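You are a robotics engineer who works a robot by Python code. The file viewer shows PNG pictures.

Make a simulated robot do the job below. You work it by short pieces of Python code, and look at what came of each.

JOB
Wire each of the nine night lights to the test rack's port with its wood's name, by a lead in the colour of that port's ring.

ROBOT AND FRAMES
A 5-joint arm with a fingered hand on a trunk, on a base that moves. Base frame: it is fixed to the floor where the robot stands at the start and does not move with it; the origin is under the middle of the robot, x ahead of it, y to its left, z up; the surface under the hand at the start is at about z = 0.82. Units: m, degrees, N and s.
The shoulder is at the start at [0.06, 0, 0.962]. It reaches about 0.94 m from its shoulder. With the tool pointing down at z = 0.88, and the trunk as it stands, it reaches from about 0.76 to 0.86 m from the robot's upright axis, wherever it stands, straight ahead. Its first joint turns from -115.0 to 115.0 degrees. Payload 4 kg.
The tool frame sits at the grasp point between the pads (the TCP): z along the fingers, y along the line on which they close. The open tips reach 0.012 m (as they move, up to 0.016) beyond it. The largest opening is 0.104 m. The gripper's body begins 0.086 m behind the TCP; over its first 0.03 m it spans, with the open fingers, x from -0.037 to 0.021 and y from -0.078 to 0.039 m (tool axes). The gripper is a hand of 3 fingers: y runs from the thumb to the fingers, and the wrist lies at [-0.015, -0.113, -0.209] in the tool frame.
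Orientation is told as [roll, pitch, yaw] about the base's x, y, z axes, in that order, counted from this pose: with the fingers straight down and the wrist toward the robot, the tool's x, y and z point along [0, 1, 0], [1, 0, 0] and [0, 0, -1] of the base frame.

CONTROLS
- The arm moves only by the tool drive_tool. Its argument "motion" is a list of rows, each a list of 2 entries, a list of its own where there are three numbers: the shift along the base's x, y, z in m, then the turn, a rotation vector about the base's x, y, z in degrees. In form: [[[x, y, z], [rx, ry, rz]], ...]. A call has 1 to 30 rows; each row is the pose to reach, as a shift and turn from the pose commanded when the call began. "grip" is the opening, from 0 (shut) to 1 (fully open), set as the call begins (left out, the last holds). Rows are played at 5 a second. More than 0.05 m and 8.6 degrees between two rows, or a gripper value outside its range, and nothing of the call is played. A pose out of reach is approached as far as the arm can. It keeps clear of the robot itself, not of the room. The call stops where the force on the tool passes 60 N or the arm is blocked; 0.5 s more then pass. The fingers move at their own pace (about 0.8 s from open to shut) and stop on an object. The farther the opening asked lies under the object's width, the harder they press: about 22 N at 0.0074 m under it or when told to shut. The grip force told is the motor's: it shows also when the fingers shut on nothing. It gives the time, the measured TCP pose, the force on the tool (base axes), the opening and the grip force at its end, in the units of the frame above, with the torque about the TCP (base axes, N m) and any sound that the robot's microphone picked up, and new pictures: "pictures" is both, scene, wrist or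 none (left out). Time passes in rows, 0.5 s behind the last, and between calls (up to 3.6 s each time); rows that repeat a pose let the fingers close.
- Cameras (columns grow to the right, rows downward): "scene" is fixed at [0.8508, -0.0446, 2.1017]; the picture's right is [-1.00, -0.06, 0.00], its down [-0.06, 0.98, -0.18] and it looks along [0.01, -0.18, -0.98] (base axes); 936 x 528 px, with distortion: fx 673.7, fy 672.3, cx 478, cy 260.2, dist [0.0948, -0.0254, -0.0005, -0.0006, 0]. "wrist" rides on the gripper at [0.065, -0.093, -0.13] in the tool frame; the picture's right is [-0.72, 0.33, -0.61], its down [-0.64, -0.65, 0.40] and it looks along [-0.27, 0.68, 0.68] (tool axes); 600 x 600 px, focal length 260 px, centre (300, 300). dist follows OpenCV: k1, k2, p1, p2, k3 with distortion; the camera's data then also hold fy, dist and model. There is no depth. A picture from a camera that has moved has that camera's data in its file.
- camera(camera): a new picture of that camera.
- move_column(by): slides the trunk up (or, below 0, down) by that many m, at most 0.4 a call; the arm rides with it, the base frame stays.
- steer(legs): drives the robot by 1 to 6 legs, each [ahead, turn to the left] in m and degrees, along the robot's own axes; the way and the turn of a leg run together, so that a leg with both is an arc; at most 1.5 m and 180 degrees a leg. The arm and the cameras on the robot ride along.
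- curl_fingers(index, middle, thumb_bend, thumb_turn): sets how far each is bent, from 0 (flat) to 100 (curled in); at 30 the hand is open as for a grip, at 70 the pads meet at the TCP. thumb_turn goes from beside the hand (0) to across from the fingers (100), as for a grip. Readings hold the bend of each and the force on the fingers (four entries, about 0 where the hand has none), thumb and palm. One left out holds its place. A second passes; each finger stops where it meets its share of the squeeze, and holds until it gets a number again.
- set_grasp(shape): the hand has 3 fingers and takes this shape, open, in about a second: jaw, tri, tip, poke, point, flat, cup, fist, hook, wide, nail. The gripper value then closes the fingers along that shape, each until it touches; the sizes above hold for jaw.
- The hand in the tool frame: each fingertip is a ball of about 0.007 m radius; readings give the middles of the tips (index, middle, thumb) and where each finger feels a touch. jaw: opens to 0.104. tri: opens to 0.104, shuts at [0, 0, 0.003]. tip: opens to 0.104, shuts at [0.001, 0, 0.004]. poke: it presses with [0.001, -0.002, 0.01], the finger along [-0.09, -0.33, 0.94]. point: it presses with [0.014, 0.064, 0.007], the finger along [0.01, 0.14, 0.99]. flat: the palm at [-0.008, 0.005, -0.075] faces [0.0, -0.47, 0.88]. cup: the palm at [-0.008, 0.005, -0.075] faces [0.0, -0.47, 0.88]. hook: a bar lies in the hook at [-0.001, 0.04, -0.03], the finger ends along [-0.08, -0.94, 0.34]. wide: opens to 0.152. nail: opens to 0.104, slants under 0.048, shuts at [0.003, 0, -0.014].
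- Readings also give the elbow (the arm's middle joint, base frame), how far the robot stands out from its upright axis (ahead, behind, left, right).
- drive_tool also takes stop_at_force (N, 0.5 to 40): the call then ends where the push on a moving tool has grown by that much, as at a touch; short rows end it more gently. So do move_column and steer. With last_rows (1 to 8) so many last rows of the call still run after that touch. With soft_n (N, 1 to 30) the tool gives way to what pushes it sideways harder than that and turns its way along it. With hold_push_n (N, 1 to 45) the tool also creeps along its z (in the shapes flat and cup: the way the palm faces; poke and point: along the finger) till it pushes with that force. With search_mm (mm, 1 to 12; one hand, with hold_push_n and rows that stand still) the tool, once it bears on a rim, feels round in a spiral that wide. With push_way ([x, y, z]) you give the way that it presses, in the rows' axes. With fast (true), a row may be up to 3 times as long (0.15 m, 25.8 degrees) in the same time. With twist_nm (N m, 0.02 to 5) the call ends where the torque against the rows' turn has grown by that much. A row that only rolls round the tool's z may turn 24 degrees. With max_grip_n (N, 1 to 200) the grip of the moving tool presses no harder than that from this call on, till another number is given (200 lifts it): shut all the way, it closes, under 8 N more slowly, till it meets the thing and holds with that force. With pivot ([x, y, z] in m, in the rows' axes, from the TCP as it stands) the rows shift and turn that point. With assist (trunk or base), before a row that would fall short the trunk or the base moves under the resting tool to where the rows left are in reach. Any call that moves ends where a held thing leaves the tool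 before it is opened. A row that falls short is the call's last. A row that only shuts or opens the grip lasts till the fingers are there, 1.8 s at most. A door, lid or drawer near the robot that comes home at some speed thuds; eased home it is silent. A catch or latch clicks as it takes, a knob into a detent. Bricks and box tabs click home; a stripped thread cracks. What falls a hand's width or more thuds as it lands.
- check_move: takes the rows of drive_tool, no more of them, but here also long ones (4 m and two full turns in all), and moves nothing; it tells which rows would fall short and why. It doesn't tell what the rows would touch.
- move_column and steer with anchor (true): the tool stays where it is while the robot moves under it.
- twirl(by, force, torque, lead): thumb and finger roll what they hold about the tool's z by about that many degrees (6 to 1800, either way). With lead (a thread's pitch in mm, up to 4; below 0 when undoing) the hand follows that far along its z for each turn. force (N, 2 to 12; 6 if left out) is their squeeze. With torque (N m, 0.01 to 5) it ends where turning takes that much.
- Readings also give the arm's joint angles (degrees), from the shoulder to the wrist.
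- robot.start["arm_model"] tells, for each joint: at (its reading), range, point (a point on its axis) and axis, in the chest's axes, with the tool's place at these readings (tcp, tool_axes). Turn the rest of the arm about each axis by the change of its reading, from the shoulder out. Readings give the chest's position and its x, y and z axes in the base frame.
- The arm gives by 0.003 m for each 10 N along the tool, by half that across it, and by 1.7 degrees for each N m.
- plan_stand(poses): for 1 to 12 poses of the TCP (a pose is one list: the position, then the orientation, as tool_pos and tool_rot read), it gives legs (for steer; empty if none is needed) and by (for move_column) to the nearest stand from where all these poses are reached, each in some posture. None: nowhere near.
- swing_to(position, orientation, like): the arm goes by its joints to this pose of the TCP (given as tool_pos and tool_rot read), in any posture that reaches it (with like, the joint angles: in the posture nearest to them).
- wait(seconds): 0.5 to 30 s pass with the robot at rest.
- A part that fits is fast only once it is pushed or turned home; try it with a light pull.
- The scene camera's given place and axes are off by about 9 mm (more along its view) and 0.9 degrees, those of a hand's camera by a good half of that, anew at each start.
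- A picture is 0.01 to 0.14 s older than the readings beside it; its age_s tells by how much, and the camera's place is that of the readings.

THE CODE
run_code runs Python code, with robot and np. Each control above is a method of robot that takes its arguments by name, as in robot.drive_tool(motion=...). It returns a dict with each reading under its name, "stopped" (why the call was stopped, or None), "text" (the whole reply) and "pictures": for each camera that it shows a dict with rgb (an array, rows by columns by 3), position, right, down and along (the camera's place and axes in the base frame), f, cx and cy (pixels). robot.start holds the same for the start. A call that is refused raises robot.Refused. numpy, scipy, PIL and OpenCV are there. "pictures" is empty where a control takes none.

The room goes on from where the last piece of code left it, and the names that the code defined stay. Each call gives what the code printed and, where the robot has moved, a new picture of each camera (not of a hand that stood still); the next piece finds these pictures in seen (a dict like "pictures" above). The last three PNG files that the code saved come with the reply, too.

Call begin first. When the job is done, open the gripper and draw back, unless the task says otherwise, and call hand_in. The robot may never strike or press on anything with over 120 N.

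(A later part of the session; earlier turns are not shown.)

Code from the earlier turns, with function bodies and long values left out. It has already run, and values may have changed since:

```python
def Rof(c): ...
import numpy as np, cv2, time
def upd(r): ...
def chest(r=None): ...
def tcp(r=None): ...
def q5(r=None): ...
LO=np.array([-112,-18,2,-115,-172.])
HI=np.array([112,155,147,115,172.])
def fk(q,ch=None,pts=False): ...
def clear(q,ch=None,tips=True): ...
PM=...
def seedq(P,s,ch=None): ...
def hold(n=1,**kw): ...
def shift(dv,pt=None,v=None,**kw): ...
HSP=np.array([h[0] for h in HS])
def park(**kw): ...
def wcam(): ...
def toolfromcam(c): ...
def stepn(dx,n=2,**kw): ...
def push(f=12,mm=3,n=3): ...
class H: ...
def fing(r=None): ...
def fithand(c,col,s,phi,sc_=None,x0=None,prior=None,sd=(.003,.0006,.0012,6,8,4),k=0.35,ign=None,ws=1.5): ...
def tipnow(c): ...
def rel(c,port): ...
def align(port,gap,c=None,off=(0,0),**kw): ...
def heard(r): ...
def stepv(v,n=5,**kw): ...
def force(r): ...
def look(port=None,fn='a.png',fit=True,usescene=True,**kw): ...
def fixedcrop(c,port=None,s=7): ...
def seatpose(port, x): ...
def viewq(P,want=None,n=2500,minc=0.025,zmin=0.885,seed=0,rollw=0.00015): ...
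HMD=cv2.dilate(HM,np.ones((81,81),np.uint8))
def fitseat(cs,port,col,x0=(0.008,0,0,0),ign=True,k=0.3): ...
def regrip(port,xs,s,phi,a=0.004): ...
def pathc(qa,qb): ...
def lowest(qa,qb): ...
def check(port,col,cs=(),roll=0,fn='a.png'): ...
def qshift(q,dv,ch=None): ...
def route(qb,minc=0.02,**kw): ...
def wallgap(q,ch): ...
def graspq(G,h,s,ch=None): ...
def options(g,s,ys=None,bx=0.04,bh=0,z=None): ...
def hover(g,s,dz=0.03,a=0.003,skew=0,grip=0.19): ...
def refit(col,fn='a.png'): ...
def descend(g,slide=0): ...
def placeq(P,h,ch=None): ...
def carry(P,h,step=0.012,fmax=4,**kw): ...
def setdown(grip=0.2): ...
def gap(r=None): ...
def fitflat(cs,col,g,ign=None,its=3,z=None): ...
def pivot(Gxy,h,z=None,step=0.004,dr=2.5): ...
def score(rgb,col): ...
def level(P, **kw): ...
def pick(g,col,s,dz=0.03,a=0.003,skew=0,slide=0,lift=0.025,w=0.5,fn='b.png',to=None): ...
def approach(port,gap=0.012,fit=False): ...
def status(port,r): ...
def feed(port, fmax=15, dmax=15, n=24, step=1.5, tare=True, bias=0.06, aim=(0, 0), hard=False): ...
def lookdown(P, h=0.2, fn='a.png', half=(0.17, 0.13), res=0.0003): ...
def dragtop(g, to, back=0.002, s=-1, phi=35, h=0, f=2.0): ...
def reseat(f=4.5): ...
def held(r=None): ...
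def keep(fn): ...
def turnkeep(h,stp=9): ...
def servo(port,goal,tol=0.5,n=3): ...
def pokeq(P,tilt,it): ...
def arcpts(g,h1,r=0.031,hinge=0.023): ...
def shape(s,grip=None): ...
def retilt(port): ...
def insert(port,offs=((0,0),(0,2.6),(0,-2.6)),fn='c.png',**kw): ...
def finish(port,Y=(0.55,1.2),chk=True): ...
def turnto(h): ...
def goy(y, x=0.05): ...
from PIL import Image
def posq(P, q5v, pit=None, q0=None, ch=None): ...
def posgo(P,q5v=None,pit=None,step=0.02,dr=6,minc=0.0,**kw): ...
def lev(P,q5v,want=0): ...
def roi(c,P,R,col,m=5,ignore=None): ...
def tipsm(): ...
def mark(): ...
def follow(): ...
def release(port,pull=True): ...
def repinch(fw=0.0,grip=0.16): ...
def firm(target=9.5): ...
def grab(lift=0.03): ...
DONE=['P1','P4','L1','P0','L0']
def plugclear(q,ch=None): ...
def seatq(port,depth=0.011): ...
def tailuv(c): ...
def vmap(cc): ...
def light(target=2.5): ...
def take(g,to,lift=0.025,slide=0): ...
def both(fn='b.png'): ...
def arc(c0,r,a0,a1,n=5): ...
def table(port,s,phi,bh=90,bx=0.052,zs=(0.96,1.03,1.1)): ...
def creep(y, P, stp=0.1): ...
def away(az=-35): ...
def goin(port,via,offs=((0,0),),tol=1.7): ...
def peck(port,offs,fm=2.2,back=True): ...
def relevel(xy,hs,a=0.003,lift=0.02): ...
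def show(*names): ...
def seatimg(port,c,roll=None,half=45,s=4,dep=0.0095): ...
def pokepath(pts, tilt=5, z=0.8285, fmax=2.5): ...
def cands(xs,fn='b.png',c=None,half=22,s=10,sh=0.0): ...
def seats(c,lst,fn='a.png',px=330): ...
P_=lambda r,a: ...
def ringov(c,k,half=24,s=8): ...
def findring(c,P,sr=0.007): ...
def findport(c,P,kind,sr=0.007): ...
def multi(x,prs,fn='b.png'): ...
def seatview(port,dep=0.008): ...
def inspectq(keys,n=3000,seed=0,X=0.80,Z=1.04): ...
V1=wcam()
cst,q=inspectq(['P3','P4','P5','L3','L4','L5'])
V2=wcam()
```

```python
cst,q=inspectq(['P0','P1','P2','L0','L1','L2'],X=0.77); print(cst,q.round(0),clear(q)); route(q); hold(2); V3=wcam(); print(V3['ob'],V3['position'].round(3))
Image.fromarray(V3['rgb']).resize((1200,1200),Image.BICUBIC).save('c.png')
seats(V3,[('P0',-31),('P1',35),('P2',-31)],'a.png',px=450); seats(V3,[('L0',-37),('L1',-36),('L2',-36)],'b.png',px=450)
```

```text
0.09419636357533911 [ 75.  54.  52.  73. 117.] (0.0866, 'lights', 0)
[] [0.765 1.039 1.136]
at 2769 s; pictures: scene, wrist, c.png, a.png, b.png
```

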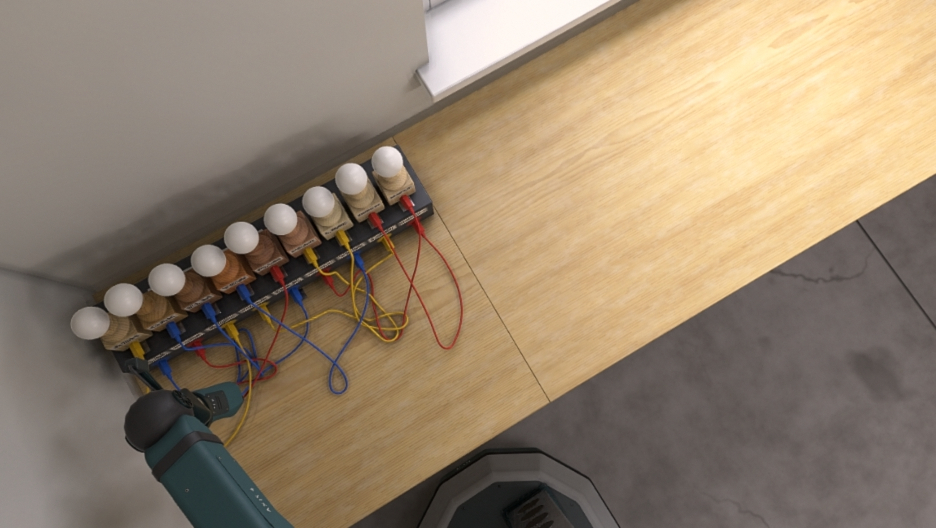

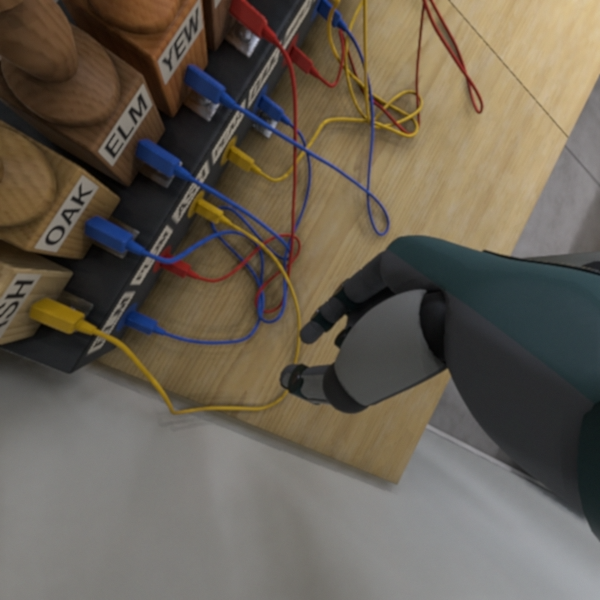

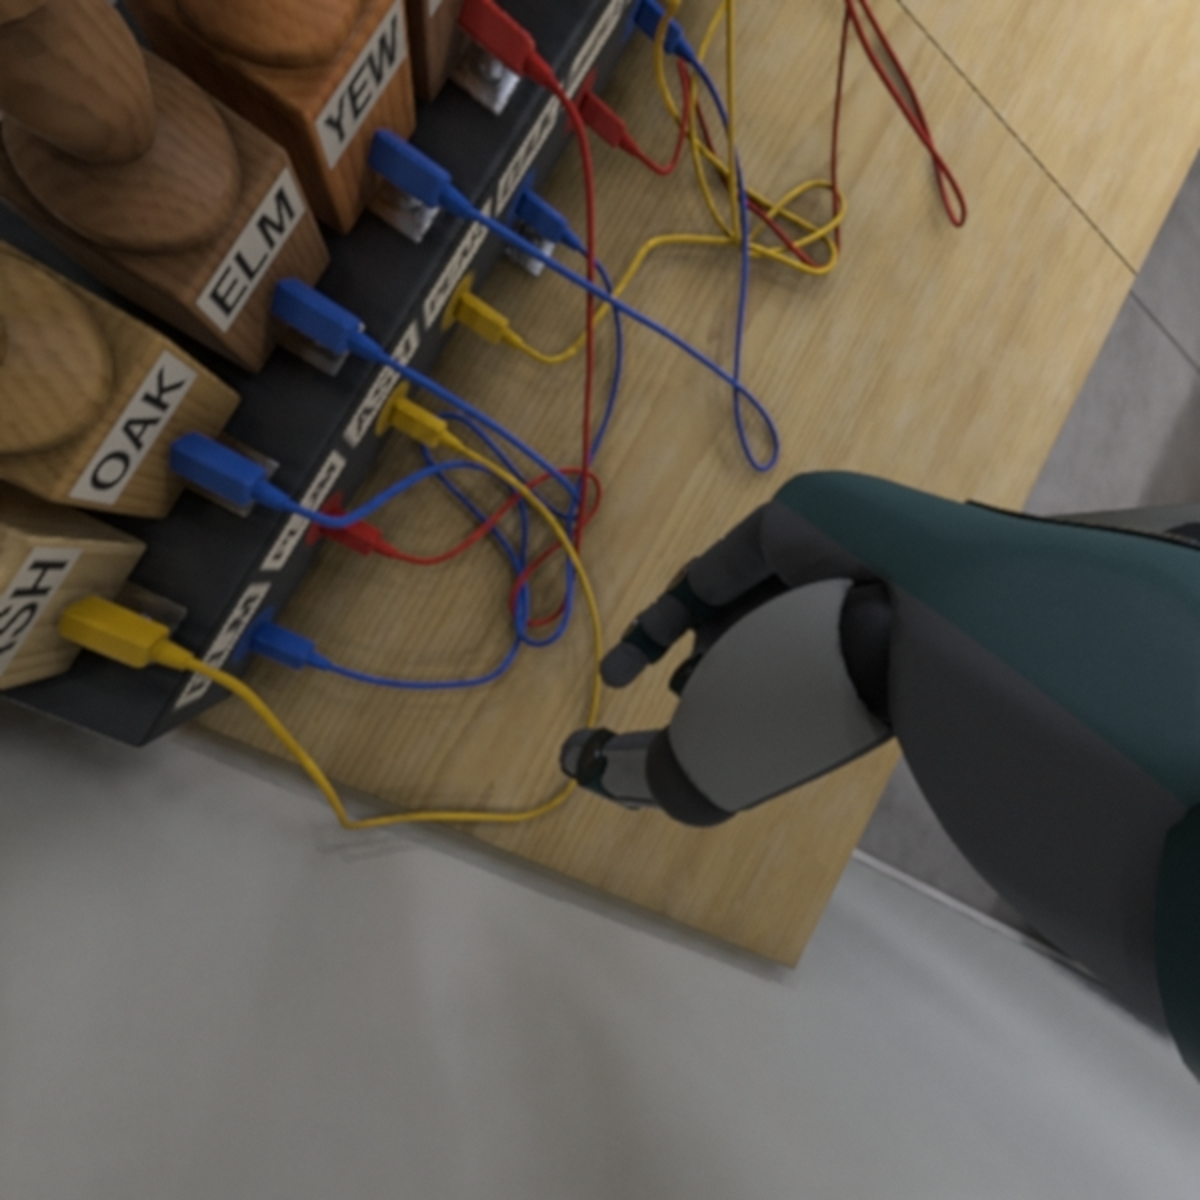

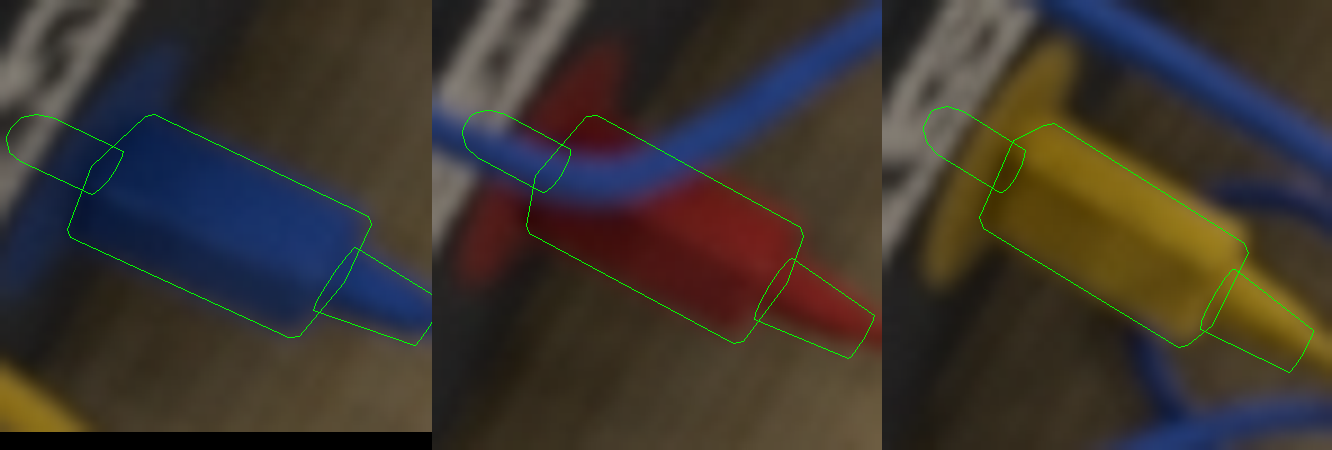

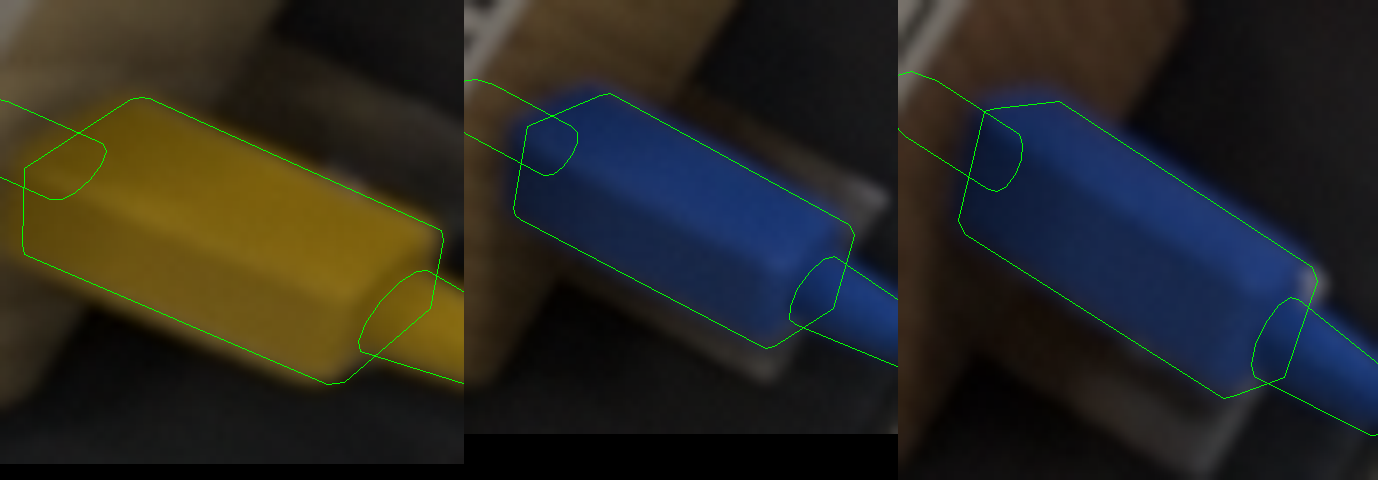

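```python
route([88,5,112,25,60]); hold(5,grip=1.0,max_grip_n=200)
route([90,-8,125,12,60]); r=upd(robot.wait(seconds=3)); print(heard(r), r['width'], tcp()[0].round(3), clear(q5()))
c=wcam(); Image.fromarray(c['rgb']).resize((1300,1300),Image.BICUBIC).save('c.png')
top(scene(),'a.png',Y=(0.45,1.22),X=(0.45,0.97),res=0.0005,grid=False)
```

```text
{} 0.0918 [0.551 0.895 1.162] (0.2393, 'side', 0)
at 2783 s; pictures: scene, wrist, c.png, a.png
```

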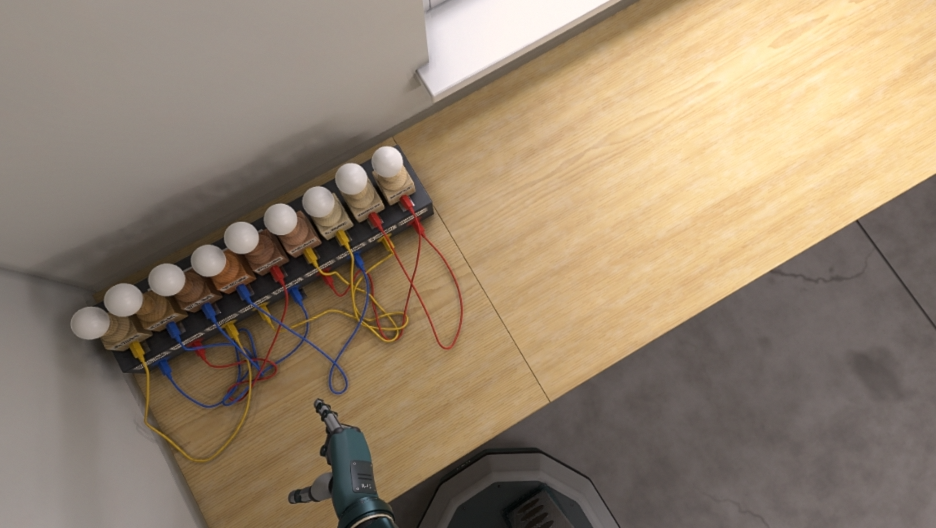

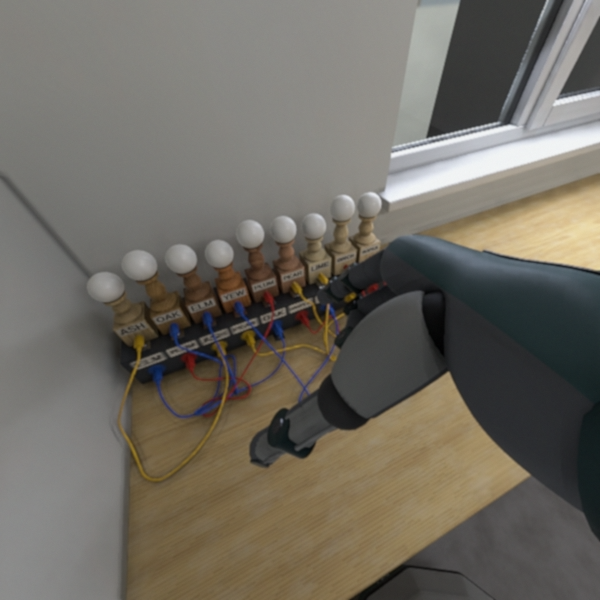

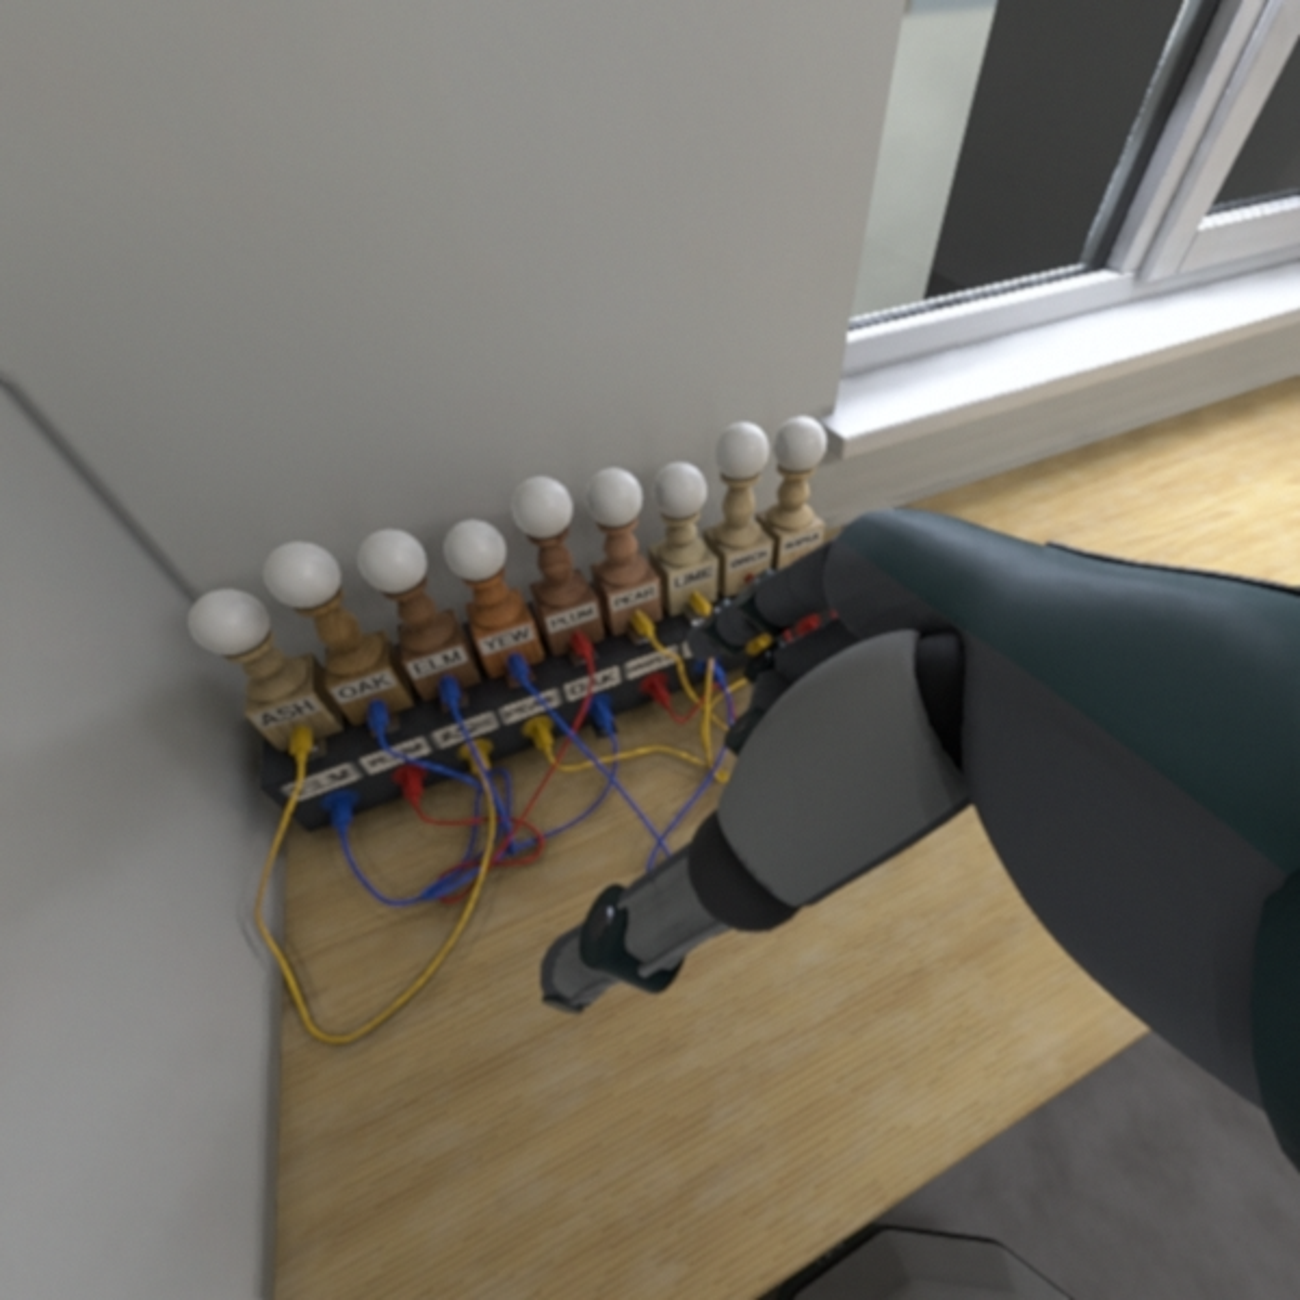

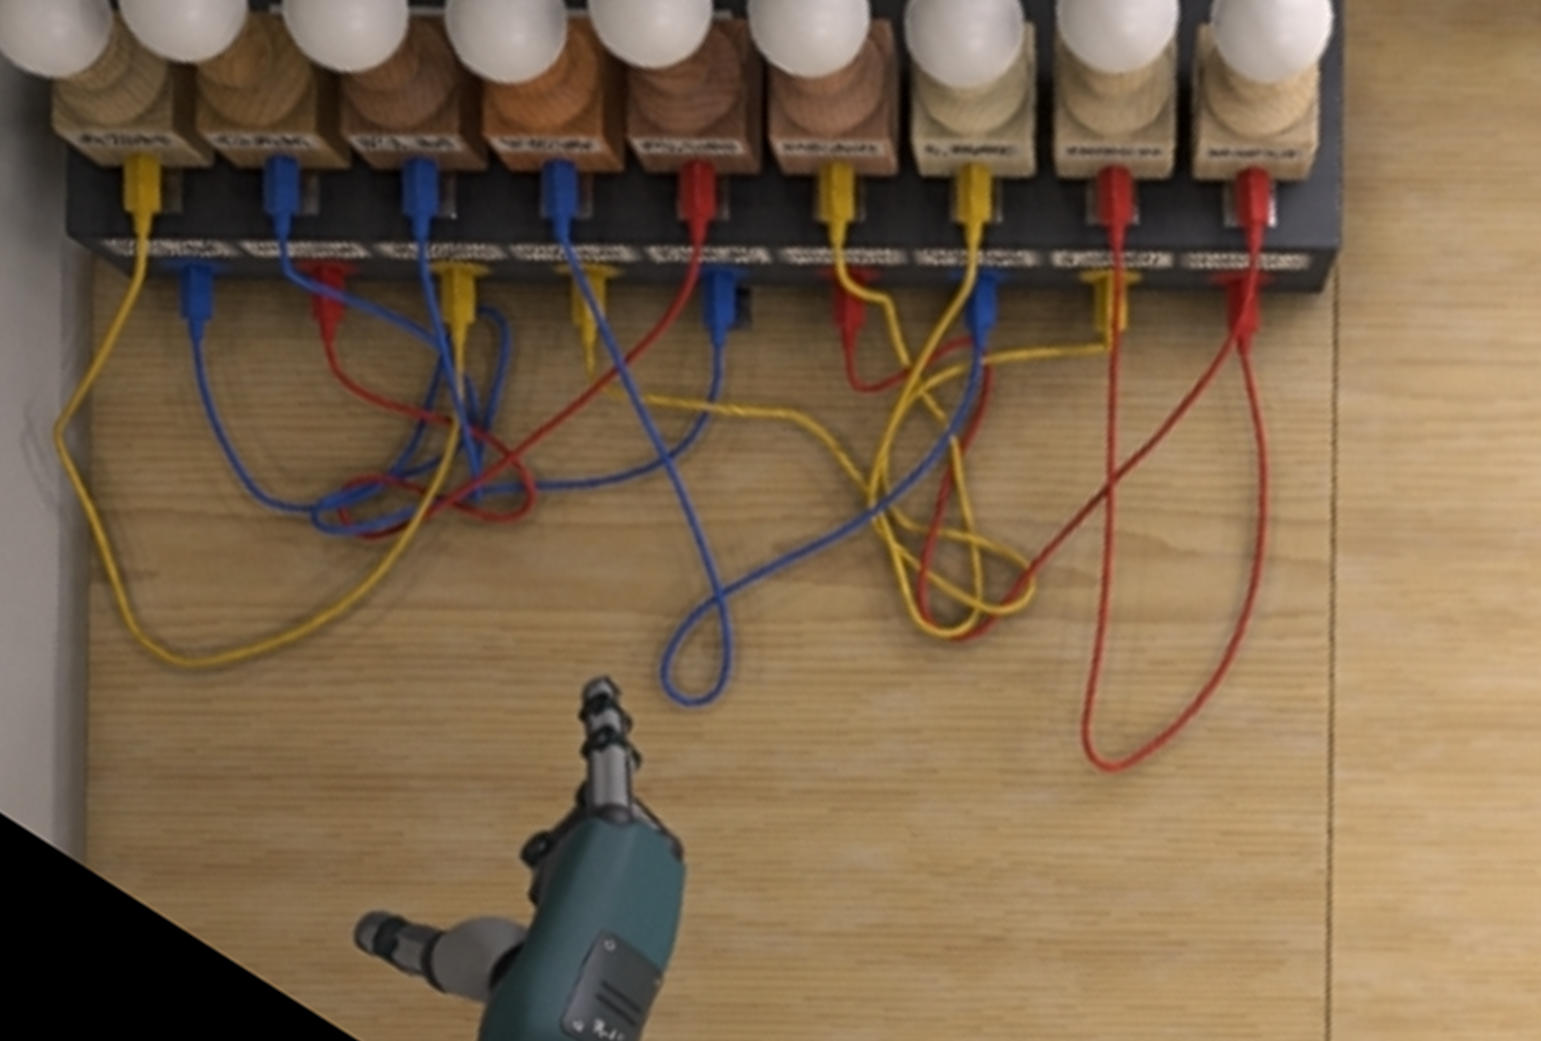

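Request:
hand_in()

```text
Handed in.
```

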